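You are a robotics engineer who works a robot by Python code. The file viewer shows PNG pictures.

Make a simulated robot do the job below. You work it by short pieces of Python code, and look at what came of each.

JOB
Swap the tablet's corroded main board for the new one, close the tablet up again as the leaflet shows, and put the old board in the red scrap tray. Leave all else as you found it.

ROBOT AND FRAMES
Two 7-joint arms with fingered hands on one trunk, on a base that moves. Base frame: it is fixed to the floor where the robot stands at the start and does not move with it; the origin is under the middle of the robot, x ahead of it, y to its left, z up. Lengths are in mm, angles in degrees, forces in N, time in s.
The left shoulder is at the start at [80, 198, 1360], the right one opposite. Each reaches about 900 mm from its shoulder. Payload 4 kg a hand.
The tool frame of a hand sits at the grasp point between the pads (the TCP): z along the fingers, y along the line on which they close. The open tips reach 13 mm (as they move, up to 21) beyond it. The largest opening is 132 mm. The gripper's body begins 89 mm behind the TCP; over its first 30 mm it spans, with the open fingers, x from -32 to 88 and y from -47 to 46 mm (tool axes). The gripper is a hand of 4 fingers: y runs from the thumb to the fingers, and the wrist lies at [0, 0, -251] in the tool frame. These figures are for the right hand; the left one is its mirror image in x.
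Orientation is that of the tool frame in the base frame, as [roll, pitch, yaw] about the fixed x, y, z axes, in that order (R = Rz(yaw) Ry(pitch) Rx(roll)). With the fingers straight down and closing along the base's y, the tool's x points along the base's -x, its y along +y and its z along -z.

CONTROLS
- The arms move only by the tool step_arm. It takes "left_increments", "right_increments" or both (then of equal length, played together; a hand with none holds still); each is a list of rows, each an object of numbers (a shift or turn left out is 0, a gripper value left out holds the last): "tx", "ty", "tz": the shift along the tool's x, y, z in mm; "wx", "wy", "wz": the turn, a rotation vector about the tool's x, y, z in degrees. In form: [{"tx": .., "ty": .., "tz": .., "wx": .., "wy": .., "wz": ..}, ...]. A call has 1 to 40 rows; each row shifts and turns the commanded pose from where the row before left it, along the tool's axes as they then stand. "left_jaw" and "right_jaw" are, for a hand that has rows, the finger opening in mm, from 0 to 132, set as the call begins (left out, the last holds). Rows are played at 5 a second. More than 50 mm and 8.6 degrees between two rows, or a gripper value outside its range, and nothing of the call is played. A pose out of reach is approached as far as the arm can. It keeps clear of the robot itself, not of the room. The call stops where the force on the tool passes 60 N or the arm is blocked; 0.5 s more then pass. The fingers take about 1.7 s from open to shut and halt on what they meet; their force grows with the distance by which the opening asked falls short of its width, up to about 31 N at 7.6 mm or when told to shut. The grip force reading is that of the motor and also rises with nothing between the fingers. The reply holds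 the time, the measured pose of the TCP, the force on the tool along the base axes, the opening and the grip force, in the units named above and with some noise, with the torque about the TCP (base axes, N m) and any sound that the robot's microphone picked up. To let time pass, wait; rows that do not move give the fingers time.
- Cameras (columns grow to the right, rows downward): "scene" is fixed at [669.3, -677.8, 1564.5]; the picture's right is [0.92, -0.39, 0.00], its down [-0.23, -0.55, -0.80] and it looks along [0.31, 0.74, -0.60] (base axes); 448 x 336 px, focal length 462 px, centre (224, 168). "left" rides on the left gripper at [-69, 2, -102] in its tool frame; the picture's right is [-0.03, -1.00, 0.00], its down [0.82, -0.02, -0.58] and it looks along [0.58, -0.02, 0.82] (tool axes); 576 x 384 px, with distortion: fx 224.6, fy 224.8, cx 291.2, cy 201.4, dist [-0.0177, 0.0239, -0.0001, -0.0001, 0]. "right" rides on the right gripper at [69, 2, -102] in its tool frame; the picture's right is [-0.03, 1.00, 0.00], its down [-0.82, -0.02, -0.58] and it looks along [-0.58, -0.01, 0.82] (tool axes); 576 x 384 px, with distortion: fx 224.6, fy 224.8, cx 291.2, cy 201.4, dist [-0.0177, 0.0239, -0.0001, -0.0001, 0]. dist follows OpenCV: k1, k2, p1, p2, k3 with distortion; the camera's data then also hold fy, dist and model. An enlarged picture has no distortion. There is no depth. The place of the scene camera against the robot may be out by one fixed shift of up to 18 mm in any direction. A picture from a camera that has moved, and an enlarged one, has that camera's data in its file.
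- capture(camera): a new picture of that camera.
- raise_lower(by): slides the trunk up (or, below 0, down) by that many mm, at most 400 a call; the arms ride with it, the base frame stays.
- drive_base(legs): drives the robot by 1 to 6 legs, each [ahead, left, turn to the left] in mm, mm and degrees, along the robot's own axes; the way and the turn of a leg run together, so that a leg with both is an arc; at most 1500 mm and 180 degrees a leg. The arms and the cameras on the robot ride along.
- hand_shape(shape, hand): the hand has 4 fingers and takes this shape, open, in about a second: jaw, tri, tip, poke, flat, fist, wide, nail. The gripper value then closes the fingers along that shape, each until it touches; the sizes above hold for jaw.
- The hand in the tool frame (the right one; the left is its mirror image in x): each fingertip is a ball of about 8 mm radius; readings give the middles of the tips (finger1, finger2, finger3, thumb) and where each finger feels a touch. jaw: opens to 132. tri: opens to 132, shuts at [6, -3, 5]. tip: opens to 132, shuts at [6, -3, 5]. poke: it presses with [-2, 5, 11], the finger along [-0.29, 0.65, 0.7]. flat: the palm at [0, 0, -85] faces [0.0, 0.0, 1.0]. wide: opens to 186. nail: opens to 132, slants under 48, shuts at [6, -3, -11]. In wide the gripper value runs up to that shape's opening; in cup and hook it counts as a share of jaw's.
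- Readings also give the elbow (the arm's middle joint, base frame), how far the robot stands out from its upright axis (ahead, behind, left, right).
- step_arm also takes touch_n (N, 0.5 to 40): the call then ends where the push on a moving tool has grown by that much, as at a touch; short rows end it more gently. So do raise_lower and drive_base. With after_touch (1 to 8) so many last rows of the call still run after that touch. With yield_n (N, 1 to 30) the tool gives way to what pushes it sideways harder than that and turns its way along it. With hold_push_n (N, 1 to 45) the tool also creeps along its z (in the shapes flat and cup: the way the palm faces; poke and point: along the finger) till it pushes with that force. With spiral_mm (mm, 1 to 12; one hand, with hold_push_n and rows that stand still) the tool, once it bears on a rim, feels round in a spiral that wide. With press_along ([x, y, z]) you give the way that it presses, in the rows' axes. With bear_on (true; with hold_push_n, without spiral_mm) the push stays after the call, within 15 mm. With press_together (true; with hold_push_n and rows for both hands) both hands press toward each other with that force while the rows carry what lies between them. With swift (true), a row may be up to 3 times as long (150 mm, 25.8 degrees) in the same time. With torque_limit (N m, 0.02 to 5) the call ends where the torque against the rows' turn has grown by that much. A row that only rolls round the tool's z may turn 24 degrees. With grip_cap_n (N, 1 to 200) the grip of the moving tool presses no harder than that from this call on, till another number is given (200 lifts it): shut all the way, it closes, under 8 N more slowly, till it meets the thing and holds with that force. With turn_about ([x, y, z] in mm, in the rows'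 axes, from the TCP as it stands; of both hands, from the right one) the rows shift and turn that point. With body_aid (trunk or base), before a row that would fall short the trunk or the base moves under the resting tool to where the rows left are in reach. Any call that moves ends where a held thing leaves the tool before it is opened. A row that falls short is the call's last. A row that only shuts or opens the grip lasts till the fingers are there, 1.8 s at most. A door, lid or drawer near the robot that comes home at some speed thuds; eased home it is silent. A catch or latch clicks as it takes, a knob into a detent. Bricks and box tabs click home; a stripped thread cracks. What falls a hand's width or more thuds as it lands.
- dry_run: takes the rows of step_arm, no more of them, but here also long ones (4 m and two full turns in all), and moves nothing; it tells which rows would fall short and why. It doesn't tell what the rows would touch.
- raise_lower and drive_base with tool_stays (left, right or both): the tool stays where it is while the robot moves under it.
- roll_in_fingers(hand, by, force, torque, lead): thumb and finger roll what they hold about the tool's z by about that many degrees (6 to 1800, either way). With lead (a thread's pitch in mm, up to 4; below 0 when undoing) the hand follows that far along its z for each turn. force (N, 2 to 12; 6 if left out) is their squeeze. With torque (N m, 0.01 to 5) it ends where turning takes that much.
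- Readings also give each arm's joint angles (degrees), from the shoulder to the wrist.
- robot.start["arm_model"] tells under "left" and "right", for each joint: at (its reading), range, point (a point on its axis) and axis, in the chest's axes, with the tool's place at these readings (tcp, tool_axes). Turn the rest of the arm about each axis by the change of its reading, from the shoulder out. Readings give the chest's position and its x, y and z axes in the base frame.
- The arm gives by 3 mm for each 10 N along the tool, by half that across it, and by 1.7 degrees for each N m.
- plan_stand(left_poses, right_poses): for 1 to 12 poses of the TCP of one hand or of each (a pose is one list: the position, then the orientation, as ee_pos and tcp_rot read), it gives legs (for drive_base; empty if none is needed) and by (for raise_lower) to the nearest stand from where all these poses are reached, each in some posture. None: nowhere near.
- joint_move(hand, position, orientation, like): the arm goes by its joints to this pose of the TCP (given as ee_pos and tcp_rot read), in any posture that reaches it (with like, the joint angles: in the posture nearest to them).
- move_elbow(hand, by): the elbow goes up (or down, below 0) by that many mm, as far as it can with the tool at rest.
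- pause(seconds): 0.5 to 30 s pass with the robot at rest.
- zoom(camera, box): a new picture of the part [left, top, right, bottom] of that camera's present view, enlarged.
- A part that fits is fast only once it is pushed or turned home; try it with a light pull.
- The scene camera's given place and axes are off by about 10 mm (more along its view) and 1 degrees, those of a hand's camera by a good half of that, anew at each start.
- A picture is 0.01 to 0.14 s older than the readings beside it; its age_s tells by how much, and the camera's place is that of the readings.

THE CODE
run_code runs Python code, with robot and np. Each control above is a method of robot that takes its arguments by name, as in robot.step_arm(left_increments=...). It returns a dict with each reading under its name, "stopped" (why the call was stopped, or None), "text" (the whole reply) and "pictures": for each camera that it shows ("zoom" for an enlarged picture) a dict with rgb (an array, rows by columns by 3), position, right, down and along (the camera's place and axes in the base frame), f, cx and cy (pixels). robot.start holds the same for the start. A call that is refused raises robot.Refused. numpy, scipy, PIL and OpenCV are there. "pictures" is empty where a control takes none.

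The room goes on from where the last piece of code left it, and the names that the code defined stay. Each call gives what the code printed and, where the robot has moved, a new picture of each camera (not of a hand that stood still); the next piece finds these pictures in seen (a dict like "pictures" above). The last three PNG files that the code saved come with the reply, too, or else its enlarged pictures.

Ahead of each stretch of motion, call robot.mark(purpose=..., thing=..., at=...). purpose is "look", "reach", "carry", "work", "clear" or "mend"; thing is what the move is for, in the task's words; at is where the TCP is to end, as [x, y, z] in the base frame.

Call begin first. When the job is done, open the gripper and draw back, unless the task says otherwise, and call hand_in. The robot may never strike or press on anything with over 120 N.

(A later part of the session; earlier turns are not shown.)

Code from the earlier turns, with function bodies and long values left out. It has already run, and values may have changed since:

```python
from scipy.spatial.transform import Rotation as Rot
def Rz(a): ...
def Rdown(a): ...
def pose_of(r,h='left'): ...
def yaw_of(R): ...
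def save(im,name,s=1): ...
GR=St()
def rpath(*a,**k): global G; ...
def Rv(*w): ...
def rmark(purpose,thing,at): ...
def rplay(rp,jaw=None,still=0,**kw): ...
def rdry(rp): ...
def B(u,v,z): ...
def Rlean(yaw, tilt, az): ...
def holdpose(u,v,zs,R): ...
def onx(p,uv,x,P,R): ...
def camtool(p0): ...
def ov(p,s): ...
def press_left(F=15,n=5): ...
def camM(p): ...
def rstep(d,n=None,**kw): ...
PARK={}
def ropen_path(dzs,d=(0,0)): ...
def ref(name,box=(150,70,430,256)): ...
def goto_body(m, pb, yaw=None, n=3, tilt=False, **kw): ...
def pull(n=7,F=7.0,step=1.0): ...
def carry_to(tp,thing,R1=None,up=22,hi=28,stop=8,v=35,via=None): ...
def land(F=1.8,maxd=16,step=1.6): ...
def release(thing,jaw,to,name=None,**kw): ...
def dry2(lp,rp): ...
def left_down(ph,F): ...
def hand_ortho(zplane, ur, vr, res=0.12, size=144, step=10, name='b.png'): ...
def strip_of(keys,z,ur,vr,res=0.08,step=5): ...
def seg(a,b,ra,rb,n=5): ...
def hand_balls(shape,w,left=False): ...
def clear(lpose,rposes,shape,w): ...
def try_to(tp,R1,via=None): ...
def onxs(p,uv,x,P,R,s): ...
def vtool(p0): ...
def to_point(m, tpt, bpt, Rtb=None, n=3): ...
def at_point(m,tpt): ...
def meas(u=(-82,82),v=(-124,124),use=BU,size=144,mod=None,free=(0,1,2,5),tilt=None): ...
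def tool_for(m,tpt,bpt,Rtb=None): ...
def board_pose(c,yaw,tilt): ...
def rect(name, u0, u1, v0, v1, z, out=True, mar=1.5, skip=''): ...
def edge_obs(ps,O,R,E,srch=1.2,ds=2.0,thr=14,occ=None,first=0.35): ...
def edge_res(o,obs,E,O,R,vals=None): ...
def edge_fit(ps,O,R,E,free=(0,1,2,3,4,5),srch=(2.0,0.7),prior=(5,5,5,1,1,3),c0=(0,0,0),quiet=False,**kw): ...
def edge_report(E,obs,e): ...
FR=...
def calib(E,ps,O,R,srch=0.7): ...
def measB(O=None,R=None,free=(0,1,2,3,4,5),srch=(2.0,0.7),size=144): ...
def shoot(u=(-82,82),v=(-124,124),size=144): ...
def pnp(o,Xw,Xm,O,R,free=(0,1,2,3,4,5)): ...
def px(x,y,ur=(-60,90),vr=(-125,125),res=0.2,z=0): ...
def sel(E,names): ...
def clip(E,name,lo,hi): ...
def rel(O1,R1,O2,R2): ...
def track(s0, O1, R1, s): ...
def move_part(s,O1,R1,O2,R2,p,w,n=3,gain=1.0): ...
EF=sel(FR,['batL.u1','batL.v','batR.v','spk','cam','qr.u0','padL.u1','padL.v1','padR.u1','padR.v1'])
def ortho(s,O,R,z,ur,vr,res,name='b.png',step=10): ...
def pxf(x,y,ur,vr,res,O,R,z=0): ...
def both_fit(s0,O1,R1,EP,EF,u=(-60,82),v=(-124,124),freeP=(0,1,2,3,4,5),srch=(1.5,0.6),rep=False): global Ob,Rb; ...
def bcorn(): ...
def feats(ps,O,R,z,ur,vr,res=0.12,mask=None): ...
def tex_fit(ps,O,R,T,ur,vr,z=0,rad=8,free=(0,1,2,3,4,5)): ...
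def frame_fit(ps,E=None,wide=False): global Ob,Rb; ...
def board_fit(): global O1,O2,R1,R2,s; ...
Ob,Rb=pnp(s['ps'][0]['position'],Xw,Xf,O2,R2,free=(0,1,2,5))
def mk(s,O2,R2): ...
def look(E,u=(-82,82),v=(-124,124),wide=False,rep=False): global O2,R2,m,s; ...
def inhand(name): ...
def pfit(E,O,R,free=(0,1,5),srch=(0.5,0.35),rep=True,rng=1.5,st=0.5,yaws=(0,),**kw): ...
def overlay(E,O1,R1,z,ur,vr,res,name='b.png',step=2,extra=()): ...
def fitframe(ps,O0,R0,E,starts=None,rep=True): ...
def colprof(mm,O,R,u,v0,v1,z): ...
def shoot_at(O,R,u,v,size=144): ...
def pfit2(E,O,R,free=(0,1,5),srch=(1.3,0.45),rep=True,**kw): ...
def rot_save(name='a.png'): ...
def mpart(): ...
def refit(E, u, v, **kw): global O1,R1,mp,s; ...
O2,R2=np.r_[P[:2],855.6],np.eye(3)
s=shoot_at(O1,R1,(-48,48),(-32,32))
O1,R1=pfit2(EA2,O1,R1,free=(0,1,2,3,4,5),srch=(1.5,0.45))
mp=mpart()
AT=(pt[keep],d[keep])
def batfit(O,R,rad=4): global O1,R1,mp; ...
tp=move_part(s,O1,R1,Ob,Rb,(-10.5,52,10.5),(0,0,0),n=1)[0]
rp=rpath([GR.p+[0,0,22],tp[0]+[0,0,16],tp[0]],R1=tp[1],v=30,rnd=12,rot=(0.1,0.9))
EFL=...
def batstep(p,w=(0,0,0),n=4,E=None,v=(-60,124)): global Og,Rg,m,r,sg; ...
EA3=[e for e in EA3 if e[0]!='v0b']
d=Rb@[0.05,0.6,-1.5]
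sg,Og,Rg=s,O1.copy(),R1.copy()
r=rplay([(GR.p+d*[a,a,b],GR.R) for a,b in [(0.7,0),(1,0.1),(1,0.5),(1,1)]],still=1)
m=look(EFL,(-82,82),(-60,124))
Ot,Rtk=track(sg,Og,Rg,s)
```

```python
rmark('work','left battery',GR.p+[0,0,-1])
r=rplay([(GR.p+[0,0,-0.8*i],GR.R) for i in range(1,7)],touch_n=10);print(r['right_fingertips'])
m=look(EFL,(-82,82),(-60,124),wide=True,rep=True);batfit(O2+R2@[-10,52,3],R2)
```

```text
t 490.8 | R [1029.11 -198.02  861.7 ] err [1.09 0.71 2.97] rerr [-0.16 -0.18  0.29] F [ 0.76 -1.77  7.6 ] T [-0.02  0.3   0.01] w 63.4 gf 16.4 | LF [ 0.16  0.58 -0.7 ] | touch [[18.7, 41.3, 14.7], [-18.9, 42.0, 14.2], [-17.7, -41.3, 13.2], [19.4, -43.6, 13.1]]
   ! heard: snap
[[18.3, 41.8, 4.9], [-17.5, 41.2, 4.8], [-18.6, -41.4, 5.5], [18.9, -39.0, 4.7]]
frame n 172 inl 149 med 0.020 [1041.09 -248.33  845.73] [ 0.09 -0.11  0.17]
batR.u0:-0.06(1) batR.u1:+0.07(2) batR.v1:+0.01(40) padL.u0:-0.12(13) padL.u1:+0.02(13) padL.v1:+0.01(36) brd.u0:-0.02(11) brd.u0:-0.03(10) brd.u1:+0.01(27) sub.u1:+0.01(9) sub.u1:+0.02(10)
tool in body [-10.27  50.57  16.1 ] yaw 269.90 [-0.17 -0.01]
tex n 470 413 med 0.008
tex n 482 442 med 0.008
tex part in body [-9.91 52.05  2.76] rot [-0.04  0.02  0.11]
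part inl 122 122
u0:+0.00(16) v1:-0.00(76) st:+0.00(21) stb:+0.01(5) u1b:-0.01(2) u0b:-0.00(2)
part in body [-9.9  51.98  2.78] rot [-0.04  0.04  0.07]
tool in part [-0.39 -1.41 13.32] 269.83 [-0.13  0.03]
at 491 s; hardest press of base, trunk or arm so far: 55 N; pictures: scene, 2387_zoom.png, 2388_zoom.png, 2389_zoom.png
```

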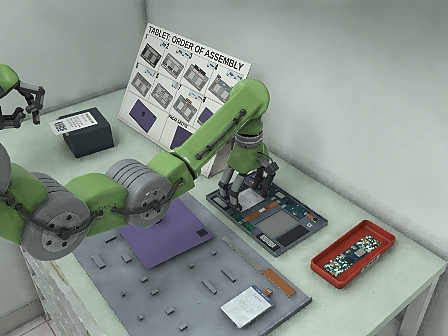

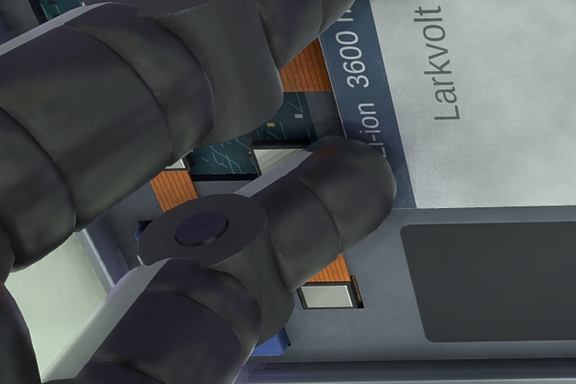

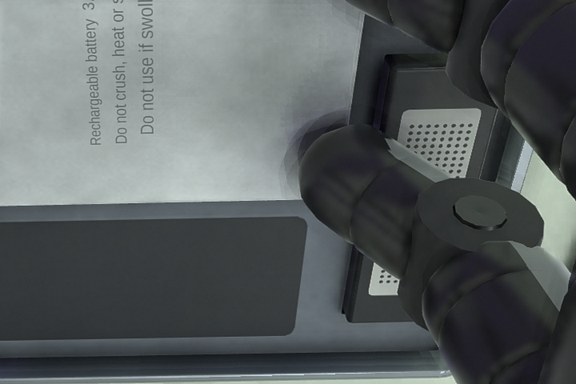

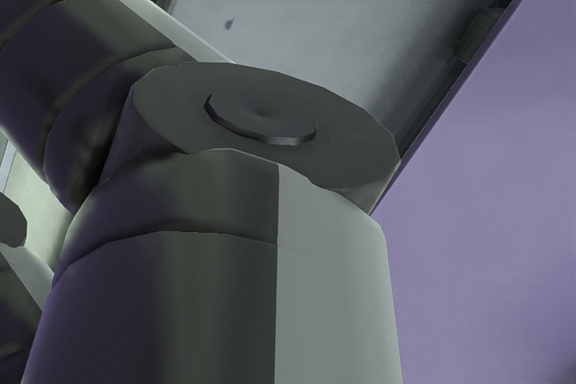

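```python
p0=GR.p.copy();rmark('clear','left battery',p0+[0,0,16])
r=rplay([(p0+[0,0,h],GR.R) for h in (1.2,2.4,3.4,5.5,11)],jaw=70)
tp=PARK['batR'][0].copy()+[0.3,0.3,0.8];Rl=Rv(0,0.4,-0.4)@PARK['batR'][1]
rmark('reach','right battery',tp)
rp=rpath([GR.p+[-4,-5,16],tp+[6,7,22],tp+[0,0,7]],R1=Rl,v=38,rnd=12,rot=(0.05,0.9));print(len(rp))
r=rplay(rp,jaw=75,still=1);print(r['right_fingertips'])
P,Rt=pose_of(r,'right');O2,R2=np.r_[P[:2],855.6],np.eye(3)
s=shoot_at(O2,R2,(-52,52),(-36,36));batfit(O2+[0.5,0.5,1],Rz(1),rad=6)
overlay(EA3,O1,R1,0,(-60,62),(-36,36),0.1,'a.png',step=5);rot_save()
```

```text
t 492.3 | R [1028.69 -196.55  868.9 ] err [ 0.67  2.17 -0.83] rerr [-0.06 -0.38  0.29] F [ 1.02 -0.07 -0.1 ] T [-0.01 -0.02  0.03] w 69.8 gf 0.0 | LF [ 0.59 -0.48 -0.2 ] | touch None
11
t 494.9 | R [ 829.91 -432.1   874.8 ] err [-1.09  0.23 -1.8 ] rerr [ 0.28 -0.2   0.29] F [-0.05 -0.19  0.2 ] T [-0.01  0.    0.  ] w 74.5 gf 0.1 | LF [ 0.04 -0.22 -0.2 ] | touch None
[[17.9, 45.5, 6.1], [-18.4, 44.6, 4.9], [-17.8, -44.5, 5.1], [18.7, -45.4, 4.5]]
tex n 549 451 med 0.007
tex n 558 513 med 0.008
tex part in body [-0.25 -1.37  0.69] rot [ 0.01 -0.    0.84]
part inl 124 124
u0:-0.00(16) v1:-0.00(76) st:+0.00(21) stb:-0.00(5) u1b:+0.01(3) u0b:+0.01(3)
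part in body [-0.22 -1.34  0.64] rot [0.03 0.03 0.8 ]
tool in part [ 2.04  0.41 18.43] 270.16 [-0.97  0.13]
at 495 s; hardest press of base, trunk or arm so far: 55 N; pictures: scene, right, a.png
```

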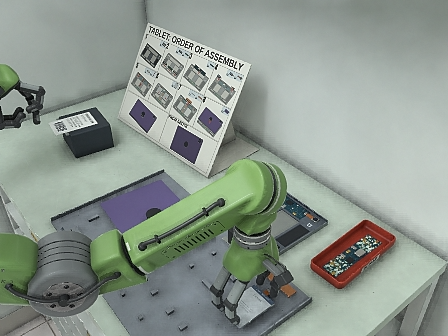

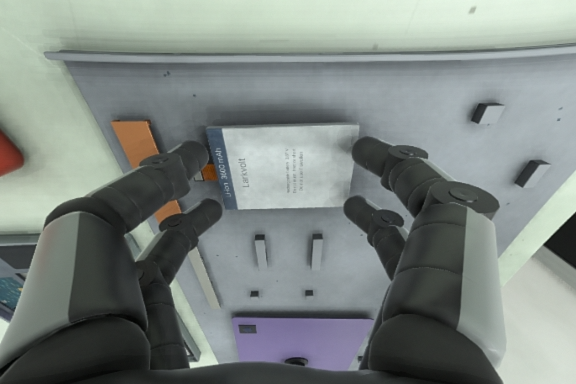

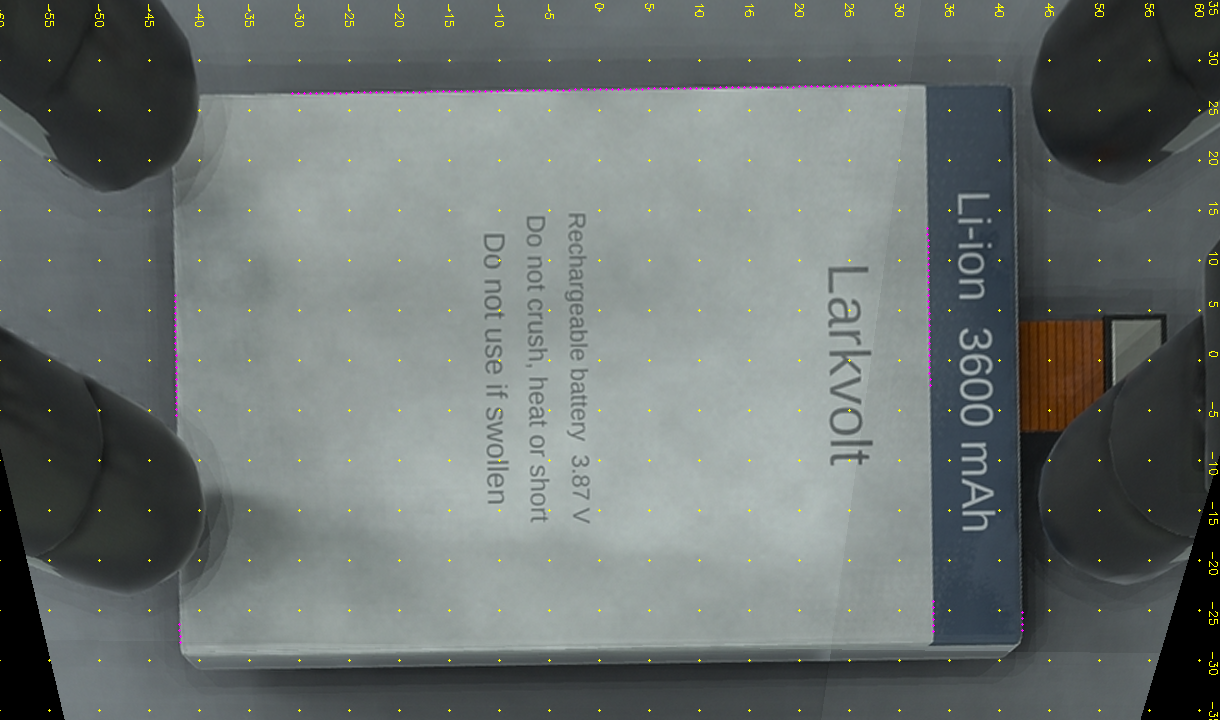

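```python
tp=to_point(mp,[0,0,0],(0.2,-0.5,12.3),Rv(0,0.3,0)@Rdown(270),n=1)[0];d=tp[0]-GR.p;print(d)
w=Rot.from_matrix(tp[1]@GR.R.T).as_rotvec()
rp=[(GR.p+[d[0]*a,d[1]*a,d[2]*b],Rot.from_rotvec(w*a).as_matrix()@GR.R) for a,b in [(0.6,0.1),(1,0.4),(1,0.7),(1,0.9),(1,1)]]
r=rplay(rp,still=1);print(r['right_fingertips'])
s=shoot_at(O1,R1,(-48,48),(-32,32));batfit(O1,R1)
if mp['pb'][2]<13.15 and abs(mp['pb'][0]-0.2)<1.6:
    r=rplay([],jaw=45,still=5,grip_cap_n=16);print(r['right_fingertips'])
    s=shoot_at(O1,R1,(-48,48),(-32,32));batfit(O1,R1)
save(s['full'],'a.png')
```

```text
[-1.83 -0.93 -6.13]
t 496.2 | R [ 830.26 -432.71  868.2 ] err [ 1.09  0.55 -2.27] rerr [-0.2   0.17  0.45] F [-0.44  0.64 -0.5 ] T [ 0.03 -0.02  0.  ] w 74.5 gf 0.0 | LF [ 0.17 -0.88  0.1 ] | touch None
[[17.9, 45.5, 6.1], [-18.4, 44.6, 4.9], [-17.8, -44.5, 5.1], [18.7, -45.4, 4.5]]
tex n 545 460 med 0.009
tex n 519 466 med 0.008
tex part in body [ 0.91 -2.42  0.52] rot [-0.06  0.04  0.95]
part inl 124 124
u0:+0.00(16) v1:+0.00(76) st:-0.00(21) stb:+0.00(5) u1b:+0.00(3) u0b:-0.01(3)
part in body [ 0.93 -2.41  0.47] rot [-0.07  0.03  0.9 ]
tool in part [ 1.02  0.26 12.82] 270.14 [-0.69 -0.26]
t 498.0 | R [ 831.05 -433.24  870.  ] err [ 1.88  0.02 -0.47] rerr [ 0.   -0.02  0.55] F [-0.17  0.6   2.08] T [ 0.06 -0.09  0.02] w 62.9 gf 16.0 | LF [-0.24  0.16 -0.12] | touch [[17.3, 43.6, 15.0], [-18.7, 43.7, 14.7], [-17.7, -41.4, 13.7], [17.8, -41.2, 14.3]]
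[[18.4, 41.8, 5.8], [-18.0, 41.6, 6.3], [-17.5, -40.6, 4.8], [19.1, -38.0, 5.2]]
tex n 456 397 med 0.008
tex n 464 422 med 0.007
tex part in body [-0.48 -2.91 -0.65] rot [-0.11  0.18  1.26]
part inl 124 124
u0:+0.00(16) v1:-0.00(76) st:-0.00(21) stb:-0.00(5) u1b:+0.01(3) u0b:-0.00(3)
part in body [-0.45 -2.89 -0.71] rot [-0.12  0.17  1.2 ]
tool in part [ 0.8   0.06 13.6 ] 269.80 [-0.39 -0.13]
at 498 s; hardest press of base, trunk or arm so far: 55 N; pictures: scene, right, a.png
```

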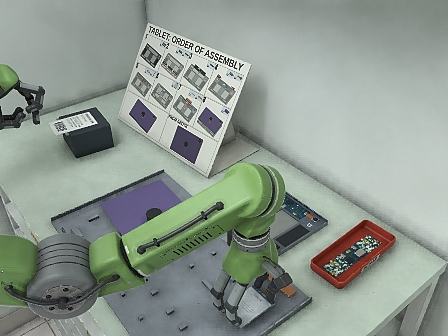

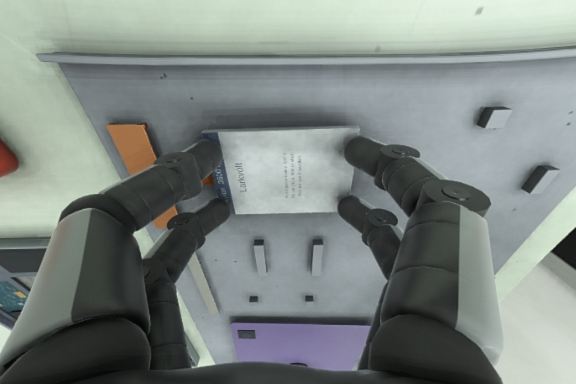

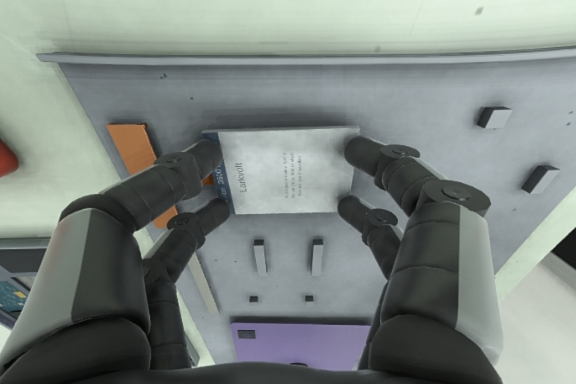

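```python
sg,Og,Rg=s,O1.copy(),R1.copy()
tp=move_part(s,O1,R1,Ob,Rb,(-10.3,-52.5,10.5),(0,0,0),n=1)[0]
rp=rpath([GR.p+[0,0,20],tp[0]+[0,0,15],tp[0]],R1=tp[1],v=28,rnd=12,rot=(0.1,0.9));print(len(rp))
rmark('carry','right battery',tp[0]-[0,0,7.5])
r=rplay(rp,still=1);print(r['right_fingertips'])
EFR=sel(FR,['padR.u','padR.v0','padR.v1','padL.u','padL.v1','qr.u0','brd.v0'])+[('brd.u0',0,37.7,-30,-8,0,-1),('brd.u0',0,37.7,8,40,0,-1),('brd.u1',0,74.3,-74,-55,0,1)]+[e[:3]+(a,b)+e[5:] for e in FR if e[0]=='sub.u1' for a,b in [(-20,-8),(8,30)]]
m=look(EFR,(-82,82),(-124,124),wide=True,rep=True)
Ot,Rtk=track(sg,Og,Rg,s);rel(Ot,Rtk,O2,R2);batfit(Ot,Rtk)
overlay(EA3,O1,R1,0,(-75,78),(-122,15),0.13,'a.png',step=10,extra=[(EFR+sel(FR,['batR']),O2,R2,(0,255,255))]);rot_save()
```

```text
tool step [201.45 134.08   1.34] [ 0.12 -0.17 -1.03]
13
t 500.9 | R [1018.83 -305.07  887.6 ] err [0. 0. 0.] rerr [0. 0. 0.] F [-0.12 -0.07  0.4 ] T [-0.01 -0.02  0.01] w 43.4 gf 0.2 | LF [ 0.22  0.04 -0.2 ] | touch None
   ! stopped in row 13 (right hand): the held thing left the tool; the commanded pose is now the measured one
[[18.2, 29.9, 5.1], [-18.0, 29.3, 5.4], [-18.1, -30.5, 4.8], [18.6, -30.5, 5.3]]
frame n 214 inl 157 med 0.046 [1040.2  -249.56  846.1 ] [0.02 0.01 0.14]
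brd.v0:+0.03(13) padL.u0:-0.05(13) padL.u1:+0.05(13) padL.v1:-0.00(36) padR.u0:+0.01(13) padR.u1:-0.00(13) padR.v0:-0.11(36) padR.v1:+0.04(36) qr.u0:-0.00(4) brd.u0:-0.53(3) brd.u0:-0.01(12) brd.u1:-0.05(10) sub.u1:+0.18(12)
tool in body [-19.87 -56.84  42.85] yaw 269.85 [-0.65  0.04]
part in body [-20.73 -56.87  29.25] rot [0.16 0.27 0.05]
tex n 6 4 med 0.139
Traceback (most recent call last):
  File "code272", line 8, in <module>
    Ot,Rtk=track(sg,Og,Rg,s);rel(Ot,Rtk,O2,R2);batfit(Ot,Rtk)
                                               ~~~~~~^^^^^^^^
  File "code265", line 6, in batfit
    O,R=tex_fit(s['ps'],O,R,AT,(-22,44),(-29,29),rad=rad);O,R=tex_fit(s['ps'],O,R,AT,(-20,42),(-27,27),rad=1.5);print('tex',end=' ');rel(O,R,O2,R2)
                                                              ~~~~~~~^^^^^^^^^^^^^^^^^^^^^^^^^^^^^^^^^^^^^^^^^^
  File "code211", line 15, in tex_fit
    A=T[0][ok];Bp=pt[j[ok]];H,inl=cv2.findHomography(A[:,:2],Bp[:,:2],cv2.RANSAC,0.35);inl=inl.ravel()>0
                                  ~~~~~~~~~~~~~~~~~~^^^^^^^^^^^^^^^^^^^^^^^^^^^^^^^^^^
cv2.error: OpenCV(4.12.0) /io/opencv/modules/calib3d/src/fundam.cpp:390: error: (-28:Unknown error code -28) The input arrays should have at least 4 corresponding point sets to calculate Homography in function 'findHomography'
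at 501 s; hardest press of base, trunk or arm so far: 55 N; pictures: scene, right, 2423_zoom.png, 2424_zoom.png, 2425_zoom.png
```

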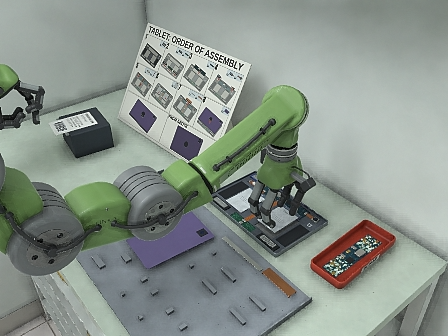

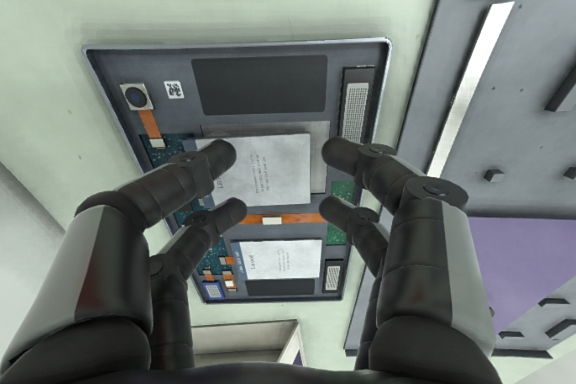

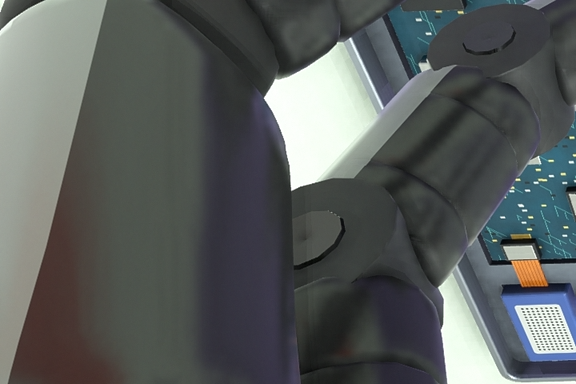

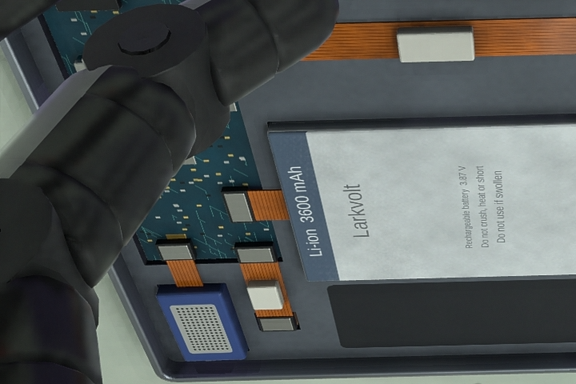

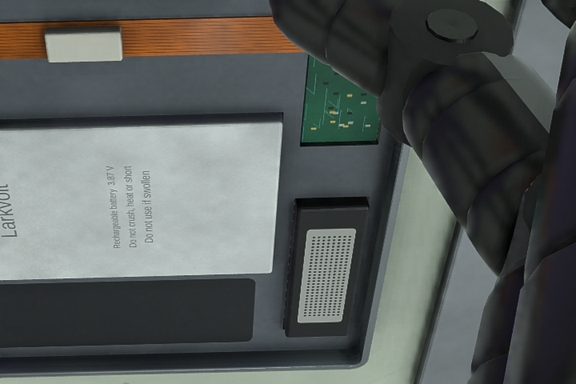

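```python
ortho(s,O2,R2,5,(-70,80),(-105,25),0.13,'a.png',step=10);rot_save()
batfit(O2+R2@[2,-40,5],R2,rad=15)
for c in [(42,28),(42,-28),(-42,28),(-42,-28)]: print(c,R2.T@(O1+R1@[c[0],c[1],-5]-O2))
```

```text
tex n 391 280 med 0.010
tex n 433 395 med 0.011
tex part in body [  2.5  -45.22   4.63] rot [-0.04 -0.04  1.39]
part inl 76 78
u0:-0.00(16) v1:-0.00(49) st:+0.01(2) stb:+0.03(5) u1b:-0.03(3) u0b:-0.00(3)
part in body [  2.27 -45.53   5.03] rot [-0.06  0.03  1.42]
tool in part [-22.42 -10.79  37.8 ] 268.43 [-0.62  0.11]
(42, 28) [ 43.56 -16.51  -0.02]
(42, -28) [ 44.94 -72.49   0.03]
(-42, 28) [-40.42 -18.59   0.02]
(-42, -28) [-39.03 -74.57   0.08]
at 501 s; hardest press of base, trunk or arm so far: 55 N; pictures: a.png
```

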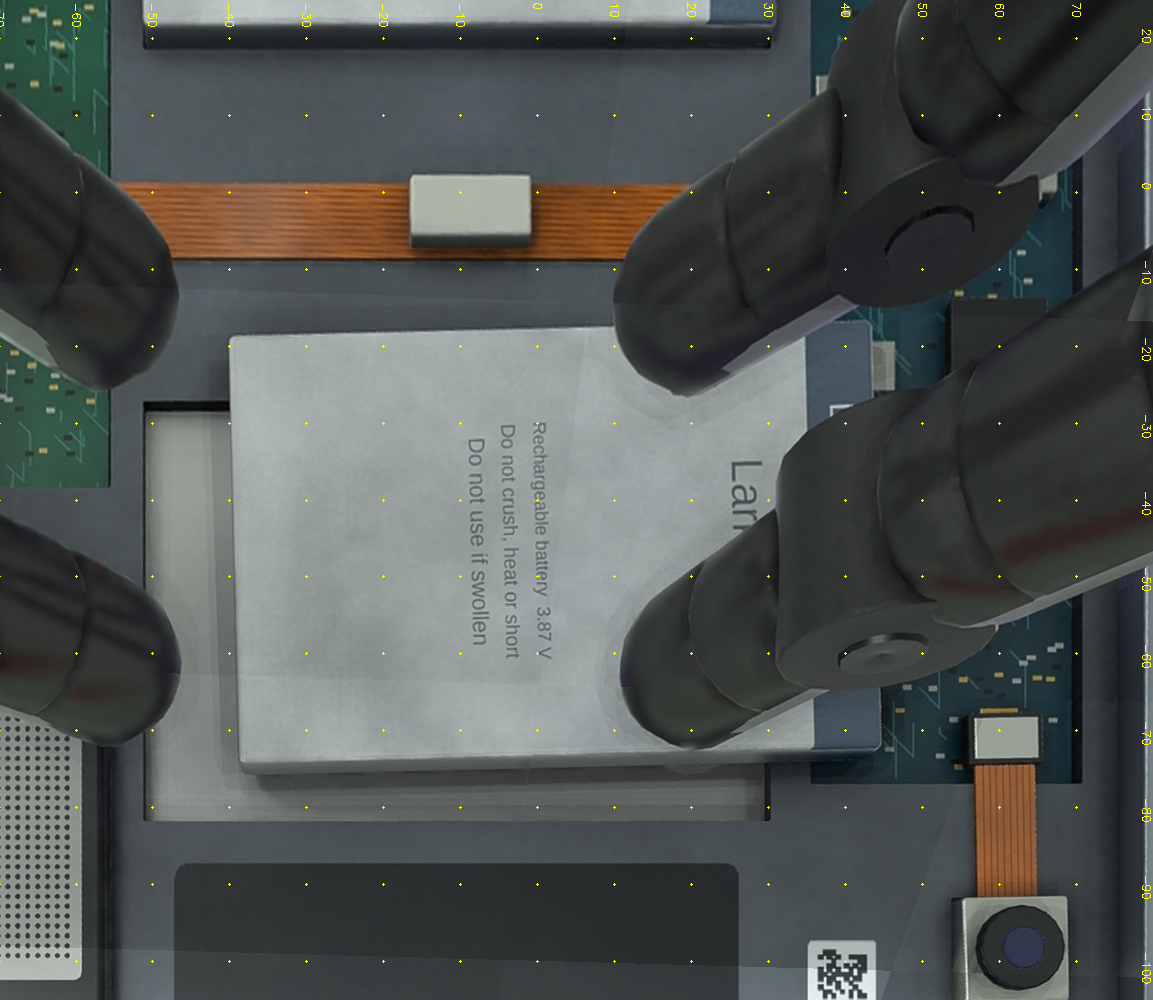

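```python
tp=to_point(mp,[0,0,0],(0.0,-0.5,14.5),Rv(0,0.0,0)@Rdown(270),n=1)[0];d=tp[0]-GR.p;print(d)
rmark('mend','right battery',tp[0]-[0,0,2])
w=Rot.from_matrix(tp[1]@GR.R.T).as_rotvec()
rp=[(GR.p+[d[0]*a,d[1]*a,d[2]*b],Rot.from_rotvec(w*a).as_matrix()@GR.R) for a,b in [(0.15,0.02),(0.45,0.1),(0.75,0.25),(0.95,0.5),(1,0.75),(1,0.92),(1,1)]]
r=rplay(rp,jaw=75,still=1);print(r['right_fingertips'])
m=look(EFR,(-82,82),(-124,124),wide=True,rep=True);batfit(O2+R2@[2.3,-45.5,5],R2@Rz(1.4))
```

```text
[ 22.12  10.88 -23.32]
t 503.0 | R [1040.83 -294.98  863.6 ] err [-0.12 -0.79 -0.68] rerr [-0.21  0.12 -0.17] F [ 0.14 -0.25  0.3 ] T [-0.02  0.05 -0.03] w 74.7 gf 0.0 | LF [-0.29 -1.06 -0.2 ] | touch None
[[18.2, 45.6, 5.1], [-17.2, 45.3, 4.9], [-17.4, -45.1, 5.7], [19.3, -45.4, 5.4]]
frame n 218 inl 167 med 0.046 [1039.31 -249.71  845.15] [ 0.11 -0.06  0.26]
brd.v0:-0.03(13) padL.u0:+0.07(13) padL.u1:-0.02(13) padL.v1:+0.01(36) padR.u0:+0.00(13) padR.u1:+0.02(13) padR.v0:-0.15(36) padR.v1:+0.05(36) qr.u0:+0.02(4) brd.u0:+0.07(3) brd.u0:-0.09(17) brd.u1:-0.08(8) sub.u1:-0.61(1) sub.u1:+0.31(12)
tool in body [  2.66 -45.39  18.41] yaw 271.35 [-0.06 -0.3 ]
tex n 522 463 med 0.008
tex n 523 477 med 0.008
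tex part in body [  2.42 -45.21   4.58] rot [-0.04 -0.01  1.39]
part inl 116 119
u0:-0.02(12) v1:-0.00(76) st:+0.00(21) stb:+0.01(5) u1b:-0.04(3) u0b:+0.05(2)
part in body [  2.25 -45.79   5.18] rot [0.09 0.05 1.38]
tool in part [ 0.41  0.4  13.23] 269.97 [-0.02 -0.39]
at 503 s; hardest press of base, trunk or arm so far: 55 N; pictures: scene, right, 2442_zoom.png, 2443_zoom.png, 2444_zoom.png
```

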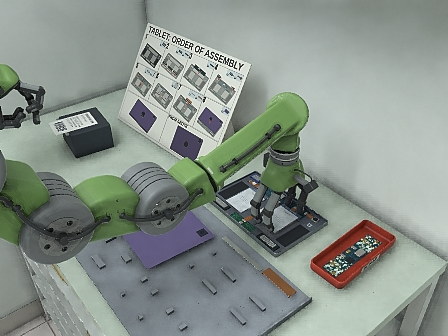

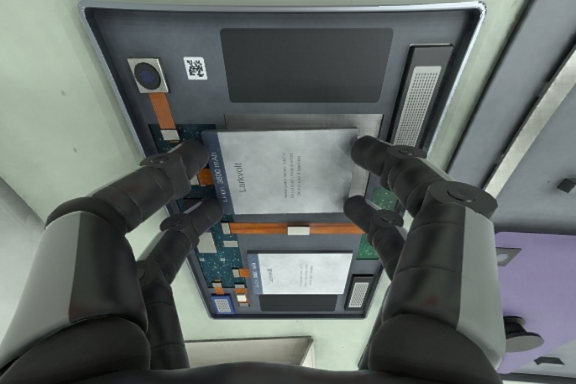

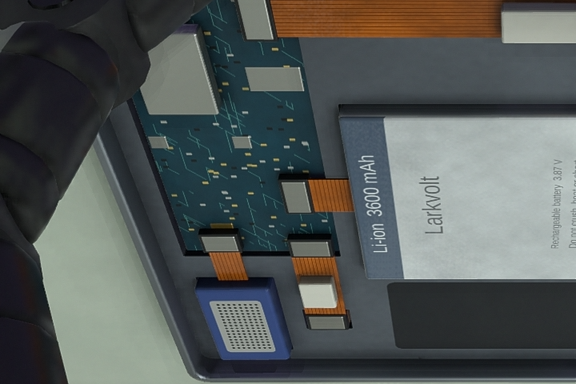

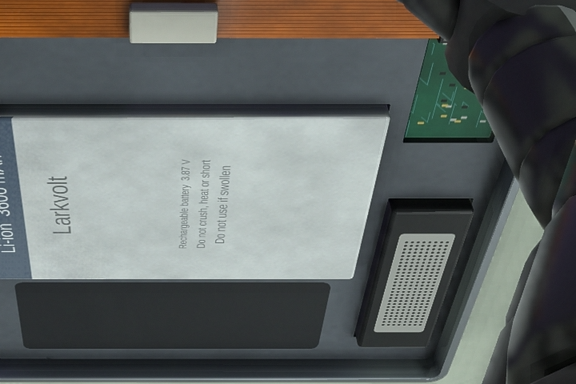

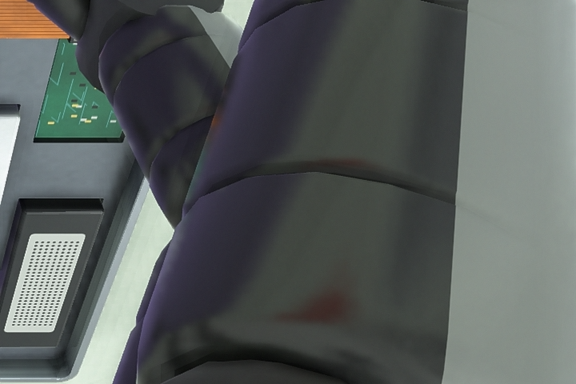

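```python
r=rplay([(GR.p+[-0.3,-0.4,-1.2],GR.R),(GR.p+[-0.3,-0.4,-2.3],GR.R)],still=1)
r=rplay([],jaw=45,still=5,grip_cap_n=16);print(r['right_fingertips'])
EFR=[e for e in EFR if e[0] not in('sub.u1',)]+sel(FR,['batR.v0'])
m=look(EFR,(-82,82),(-124,124),wide=True,rep=True);batfit(O2+R2@[2.3,-45.5,5],R2@Rz(1.4))
```

```text
t 503.7 | R [1042.18 -294.94  863.3 ] err [ 1.54 -0.36  1.32] rerr [-0.21  0.02 -0.17] F [-1.07 -0.12  0.6 ] T [-0.   -0.04 -0.04] w 74.7 gf 0.1 | LF [-0.37 -0.21 -0.1 ] | touch [None, None, [-18.3, -42.4, 12.5], None]
t 505.3 | R [1041.06 -293.38  863.5 ] err [0. 0. 0.] rerr [0. 0. 0.] F [-0.05  0.07  2.26] T [ 0.02 -0.04  0.02] w 49.7 gf 15.4 | LF [-0.16  0.11  0.11] | touch [[15.5, 33.4, 14.4], [-21.0, 33.6, 14.4], [-18.4, -50.2, 15.4], None]
   ! stopped in row 5 (right hand): the held thing left the tool; the commanded pose is now the measured one
[[18.2, 33.4, 5.6], [-17.2, 33.3, 4.9], [-17.9, -47.6, 6.4], [18.4, -19.9, 1.8]]
Traceback (most recent call last):
  File "code212", line 8, in frame_fit
    O,R,obs,e=edge_fit(ps,Ob+Rb@np.array(d,float),Rb,E,srch=(1.1,0.6),free=(0,1,2,5),quiet=True);n=(abs(e)<0.1).sum()
              ~~~~~~~~^^^^^^^^^^^^^^^^^^^^^^^^^^^^^^^^^^^^^^^^^^^^^^^^^^^^^^^^^^^^^^^^^^^^^^^^^^
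  File "code194", line 46, in edge_fit
    y=least_squares(f,y,loss='soft_l1',f_scale=0.2).x;sol=least_squares(f,y,loss='cauchy',f_scale=0.08);y=sol.x
      ~~~~~~~~~~~~~^^^^^^^^^^^^^^^^^^^^^^^^^^^^^^^^
  File "code194", line 45, in <lambda>
    f=lambda y:np.r_[edge_res(o,obs,E,*un(y)),y*pw]
                     ~~~~~~~~^^^^^^^^^^^^^^^^
  File "code194", line 35, in edge_res
    D=np.array([b[1] for b in obs])@R;oo=R.T@(o-O);idx=np.array([b[0] for b in obs])
      ~~~~~~~~~~~~~~~~~~~~~~~~~~~~~^~
ValueError: matmul: Input operand 1 has a mismatch in its core dimension 0, with gufunc signature (n?,k),(k,m?)->(n?,m?) (size 3 is different from 0)
at 505 s; hardest press of base, trunk or arm so far: 55 N; pictures: scene, right, 2462_zoom.png, 2463_zoom.png, 2464_zoom.png
```

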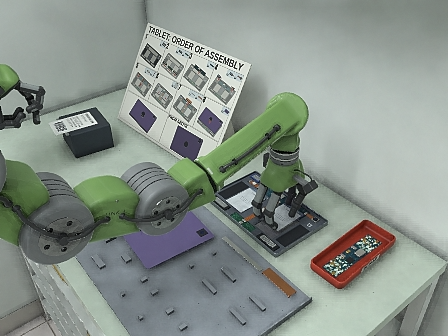

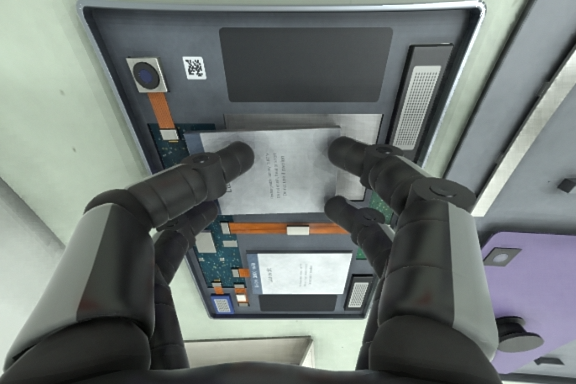

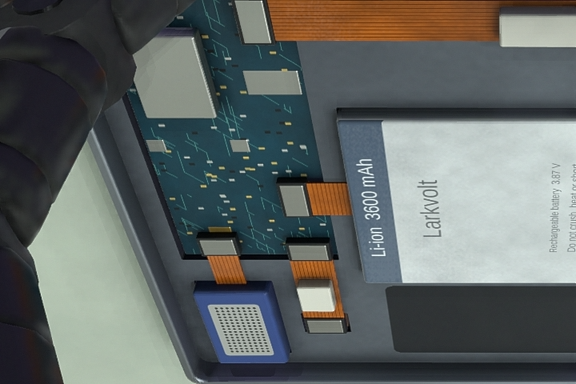

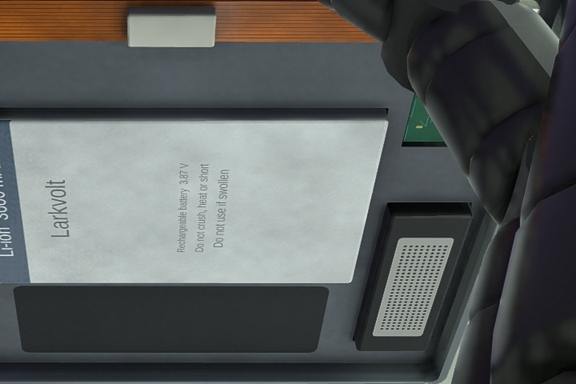

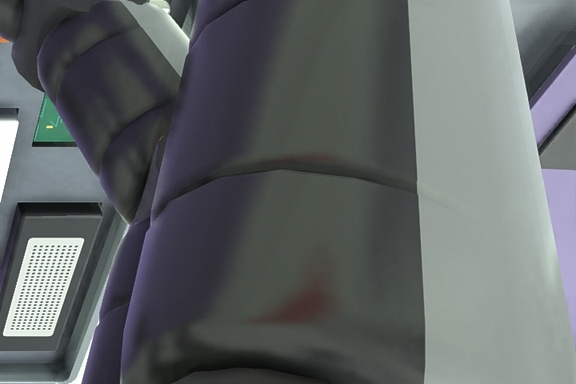

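```python
Ob,Rb=np.array([1040.2,-249.3,845.6]),Rz(0.2)
def frame_fit(ps,E=None,wide=False):
    global Ob,Rb
    E=EF if E is None else E;best=None
    st=[(0,0,0),(0,0,1),(0,0,-1),(1.3,0,0),(-1.3,0,0),(0,1.2,0),(0,-1.2,0),(1.3,0,1),(-1.3,0,1),(0,1.2,1),(0,-1.2,-1),(0,1.2,-1),(0,-1.2,1)]
    if wide: st=[(a,b,c) for a in (-3,-1.5,0,1.5,3) for b in (-2.4,-1.2,0,1.2,2.4) for c in (-1,0,1)]
    for d in st:
        try: O,R,obs,e=edge_fit(ps,Ob+Rb@np.array(d,float),Rb,E,srch=(1.1,0.6),free=(0,1,2,5),quiet=True)
        except Exception: continue
        n=(abs(e)<0.1).sum()
        if best is None or n>best[0]: best=(n,O,R,obs,e)
    n,O,R,obs,e=best
    O,R,obs,e=edge_fit(ps,O,R,E,srch=(0.6,),prior=(5,5,5,.3,.3,3),quiet=True)
    print('frame n',len(e),'inl',(abs(e)<0.1).sum(),'med %.3f'%np.median(abs(e)),O,Rot.from_matrix(R).as_rotvec(degrees=True));Ob,Rb=O,Rz(yaw_of(R));return O,R,obs,e
EFR=sel(FR,['padR.u','padR.v1','padL.u','padL.v1','qr.u0','brd.v0','batL.v0'])+[('brd.u0',0,37.7,8,40,0,-1),('brd.u1',0,74.3,-74,-55,0,1)]+sel(FR,['batR.v0'])+[('batR.u0',0,-52.3,-79,-72,0,-1)]
m=look(EFR,(-82,82),(-124,124),rep=True);batfit(O2+R2@[10,-45.5,5],R2@Rz(1.4),rad=6)
overlay(EA3,O1,R1,0,(-60,78),(-122,30),0.13,'a.png',step=10,extra=[(EFR,O2,R2,(0,255,255))]);rot_save()
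```

```text
frame n 251 inl 238 med 0.028 [1039.14 -249.4   844.36] [0.07 0.01 0.23]
batL.v0:-0.04(41) brd.v0:-0.03(13) padL.u0:-0.05(13) padL.u1:+0.05(13) padL.v1:+0.01(36) padR.u0:-0.12(13) padR.u1:+0.02(13) padR.v1:+0.02(36) qr.u0:+0.04(4) brd.u0:-0.01(17) brd.u1:+0.02(10) batR.v0:+0.01(38) batR.u0:+0.02(4)
tool in body [  2.23 -45.27  18.52] yaw 271.35 [-0.01 -0.23]
tex n 350 275 med 0.007
tex n 365 335 med 0.008
tex part in body [ 11.03 -45.16   4.97] rot [-0.06  0.2   2.19]
part inl 96 104
u0:+0.12(16) v1:+0.00(76) st:-0.03(1) stb:+0.02(5) u1b:-0.01(3) u0b:-0.03(3)
part in body [ 10.89 -45.33   5.15] rot [-0.11  0.59  2.5 ]
tool in part [-8.79  0.41 13.28] 268.84 [ 0.57 -0.13]
at 505 s; hardest press of base, trunk or arm so far: 55 N; pictures: a.png
```

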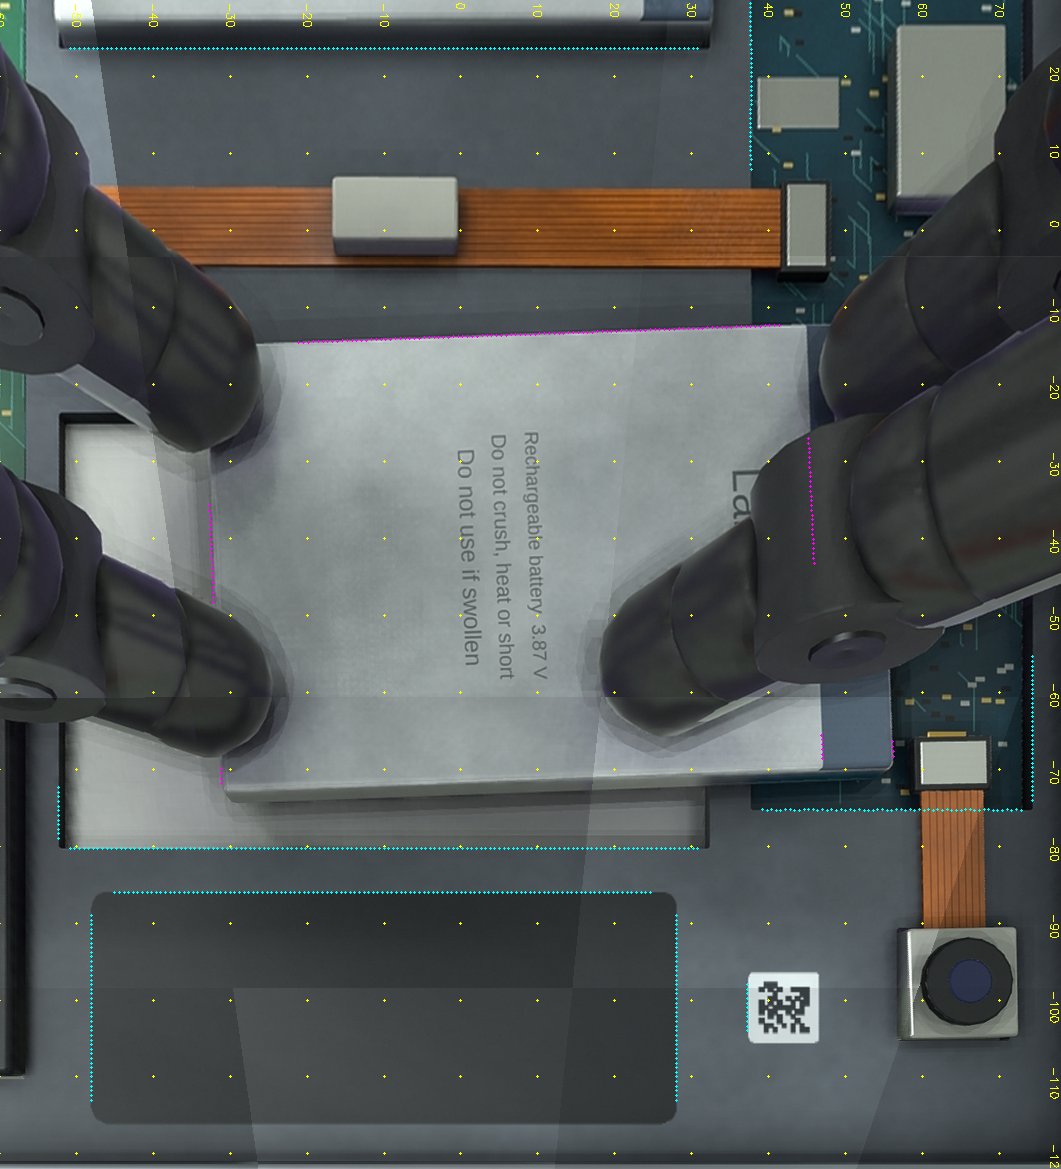

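```python
O1,R1=tex_fit(s['ps'],O1,R1,AT,(-20,42),(-27,27),rad=1.5)
def batfit(O,R,rad=4):
    global O1,R1,mp
    O,R=tex_fit(s['ps'],O,R,AT,(-22,44),(-29,29),rad=rad);O1,R1=tex_fit(s['ps'],O,R,AT,(-20,42),(-27,27),rad=1.5);rel(O1,R1,O2,R2)
    mp=mpart();print('tool in part',mp['pb'],'%.2f'%yaw_of(mp['Rb']),mp['Rb'][:2,2]*57.3)
    print([np.round(R2.T@(O1+R1@[c[0],c[1],-5]-O2),2) for c in [(42,28),(42,-28),(-42,28),(-42,-28)]])
sg,Og,Rg=s,O1.copy(),R1.copy()
rp=move_part(s,O1,R1,O2,R2,(-9.0,-51.3,5.2),(0,0.2,0),n=1)[0];w=Rot.from_matrix(rp[1]@GR.R.T).as_rotvec()
rmark('carry','right battery',rp[0]-[1,0.7,2])
r=rplay([(GR.p+(rp[0]-GR.p)*a,Rot.from_rotvec(w*a).as_matrix()@GR.R) for a in (0.05,0.2,0.4,0.6,0.8,0.95,1)],still=1);print(r['right_fingertips'])
m=look(EFR,(-82,82),(-124,124),rep=True);Ot,Rtk=track(sg,Og,Rg,s);batfit(Ot,Rtk)
overlay(EA3,O1,R1,0,(-60,60),(-90,-15),0.1,'a.png',step=5,extra=[(EFR,O2,R2,(0,255,255))]);rot_save()
```

```text
tex n 361 321 med 0.009
tool step [-19.99  -5.92   0.29] [ 0.01  0.06 -2.19]
t 507.1 | R [1022.   -299.61  863.6 ] err [ 0.94 -0.32 -0.19] rerr [-0.01 -0.26 -0.01] F [-0.7   0.09  0.2 ] T [-0.01  0.    0.01] w 49.5 gf 16.1 | LF [-0.12 -0.07  0.4 ] | touch [[14.7, 31.1, 14.4], [-21.8, 32.0, 14.5], [-18.5, -52.0, 13.9], None]
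[[17.7, 31.1, 5.0], [-17.9, 32.0, 5.4], [-18.0, -50.3, 6.0], [18.4, -19.9, 1.8]]
frame n 231 inl 218 med 0.036 [1039.85 -248.63  846.33] [ 0.08 -0.07  0.18]
batL.v0:-0.04(41) brd.v0:-0.01(13) padL.u0:-0.05(13) padL.u1:+0.04(13) padL.v1:+0.01(36) padR.u0:-0.06(13) padR.u1:+0.03(13) padR.v1:+0.04(36) qr.u0:+0.05(4) brd.u0:-0.01(14) brd.u1:+0.00(10) batR.v0:-0.02(23) batR.u0:+0.06(2)
tool in body [-17.88 -51.66  18.23] yaw 269.05 [ 0.11 -0.2 ]
tex n 360 309 med 0.008
tex n 349 318 med 0.008
part in body [ -7.49 -51.89   4.89] rot [-0.11  0.04  0.1 ]
tool in part [-10.4    0.22  13.33] 268.95 [ 0.15 -0.1 ]
[array([ 34.46, -23.83,  -0.19]), array([ 34.55, -79.82,  -0.09]), array([-49.55, -23.97,  -0.13]), array([-49.46, -79.97,  -0.03])]
at 507 s; hardest press of base, trunk or arm so far: 55 N; pictures: scene, right, a.png
```

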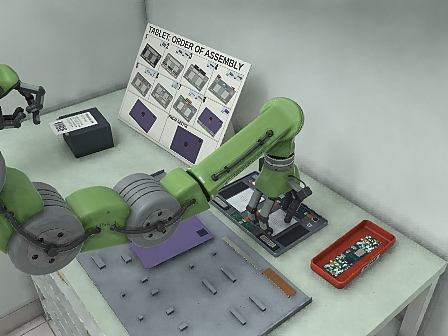

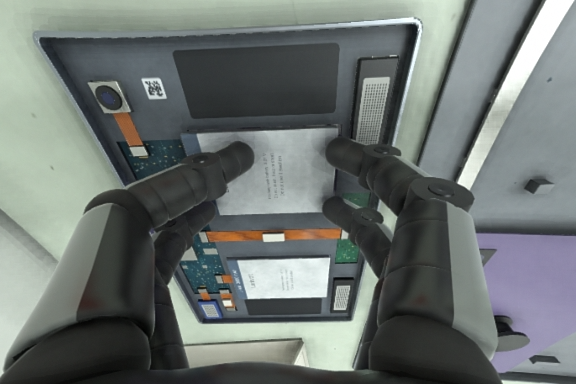

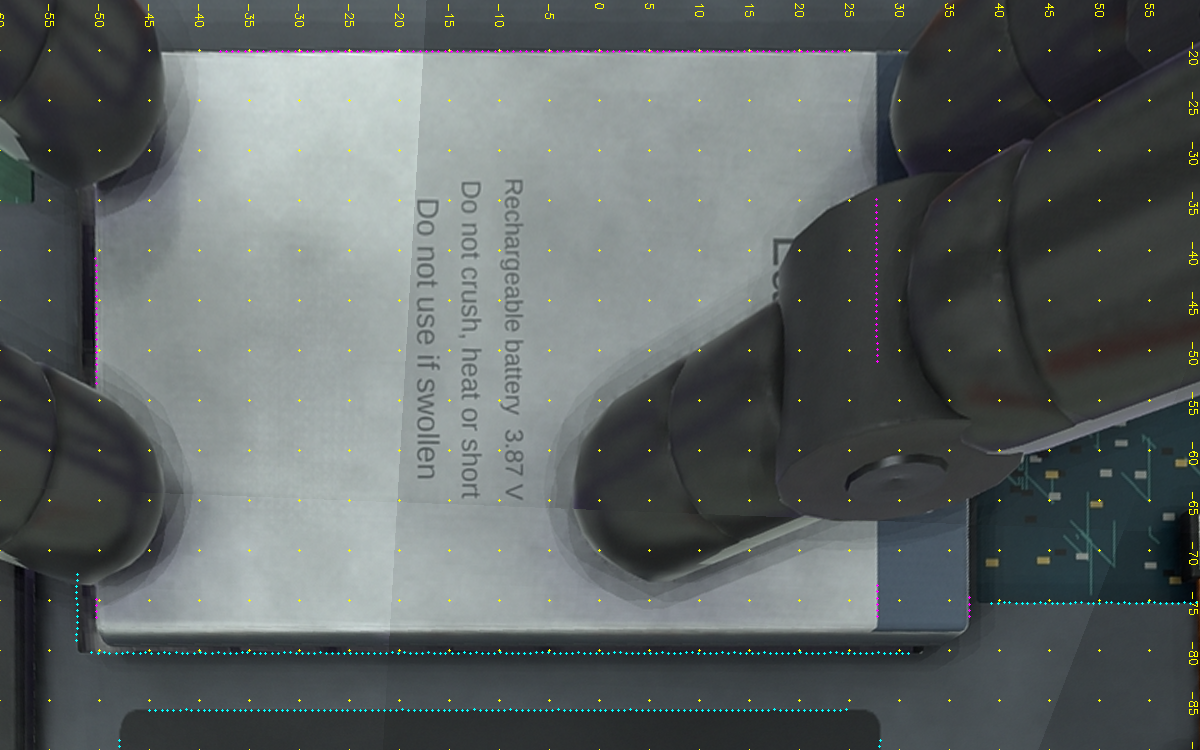

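```python
sg,Og,Rg=s,O1.copy(),R1.copy()
d=Rb@[-2.55,-0.05,-1.3]
r=rplay([(GR.p+d*[a,a,b],GR.R) for a,b in [(0.3,0.15),(0.65,0.3),(0.9,0.45),(1,0.7),(1,1)]],still=1);print(r['right_fingertips'])
m=look(EFR,(-82,82),(-124,124));Ot,Rtk=track(sg,Og,Rg,s);batfit(Ot,Rtk)
overlay(EA3,O1,R1,0,(-60,60),(-90,-15),0.1,'a.png',step=5,extra=[(EFR,O2,R2,(0,255,255))]);rot_save()
```

```text
t 508.5 | R [1018.57 -300.01  860.7 ] err [ 0.05 -0.66 -1.79] rerr [-0.01 -0.26 -0.01] F [-0.85 -0.08 -1.  ] T [-0.    0.02 -0.04] w 49.3 gf 15.8 | LF [-0.85 -0.08 -0.4 ] | touch [[15.2, 30.8, 13.5], [-21.5, 31.0, 14.0], [-16.2, -53.7, 14.5], None]
[[17.7, 31.1, 5.0], [-18.2, 30.6, 4.9], [-18.0, -50.3, 6.0], [18.4, -19.9, 1.8]]
frame n 244 inl 232 med 0.029 [1040.53 -249.17  845.15] [ 0.04 -0.05  0.17]
tool in body [-20.55 -51.39  16.23] yaw 269.06 [ 0.04 -0.19]
tex n 307 264 med 0.008
tex n 308 278 med 0.008
part in body [ -9.5  -51.64   3.01] rot [-0.03  0.14  0.14]
tool in part [-11.08   0.27  13.2 ] 268.92 [ 0.17 -0.17]
[array([ 32.43, -23.54,  -2.1 ]), array([ 32.56, -79.54,  -2.08]), array([-51.59, -23.75,  -1.91]), array([-51.46, -79.74,  -1.88])]
at 508 s; hardest press of base, trunk or arm so far: 55 N; pictures: scene, a.png
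```

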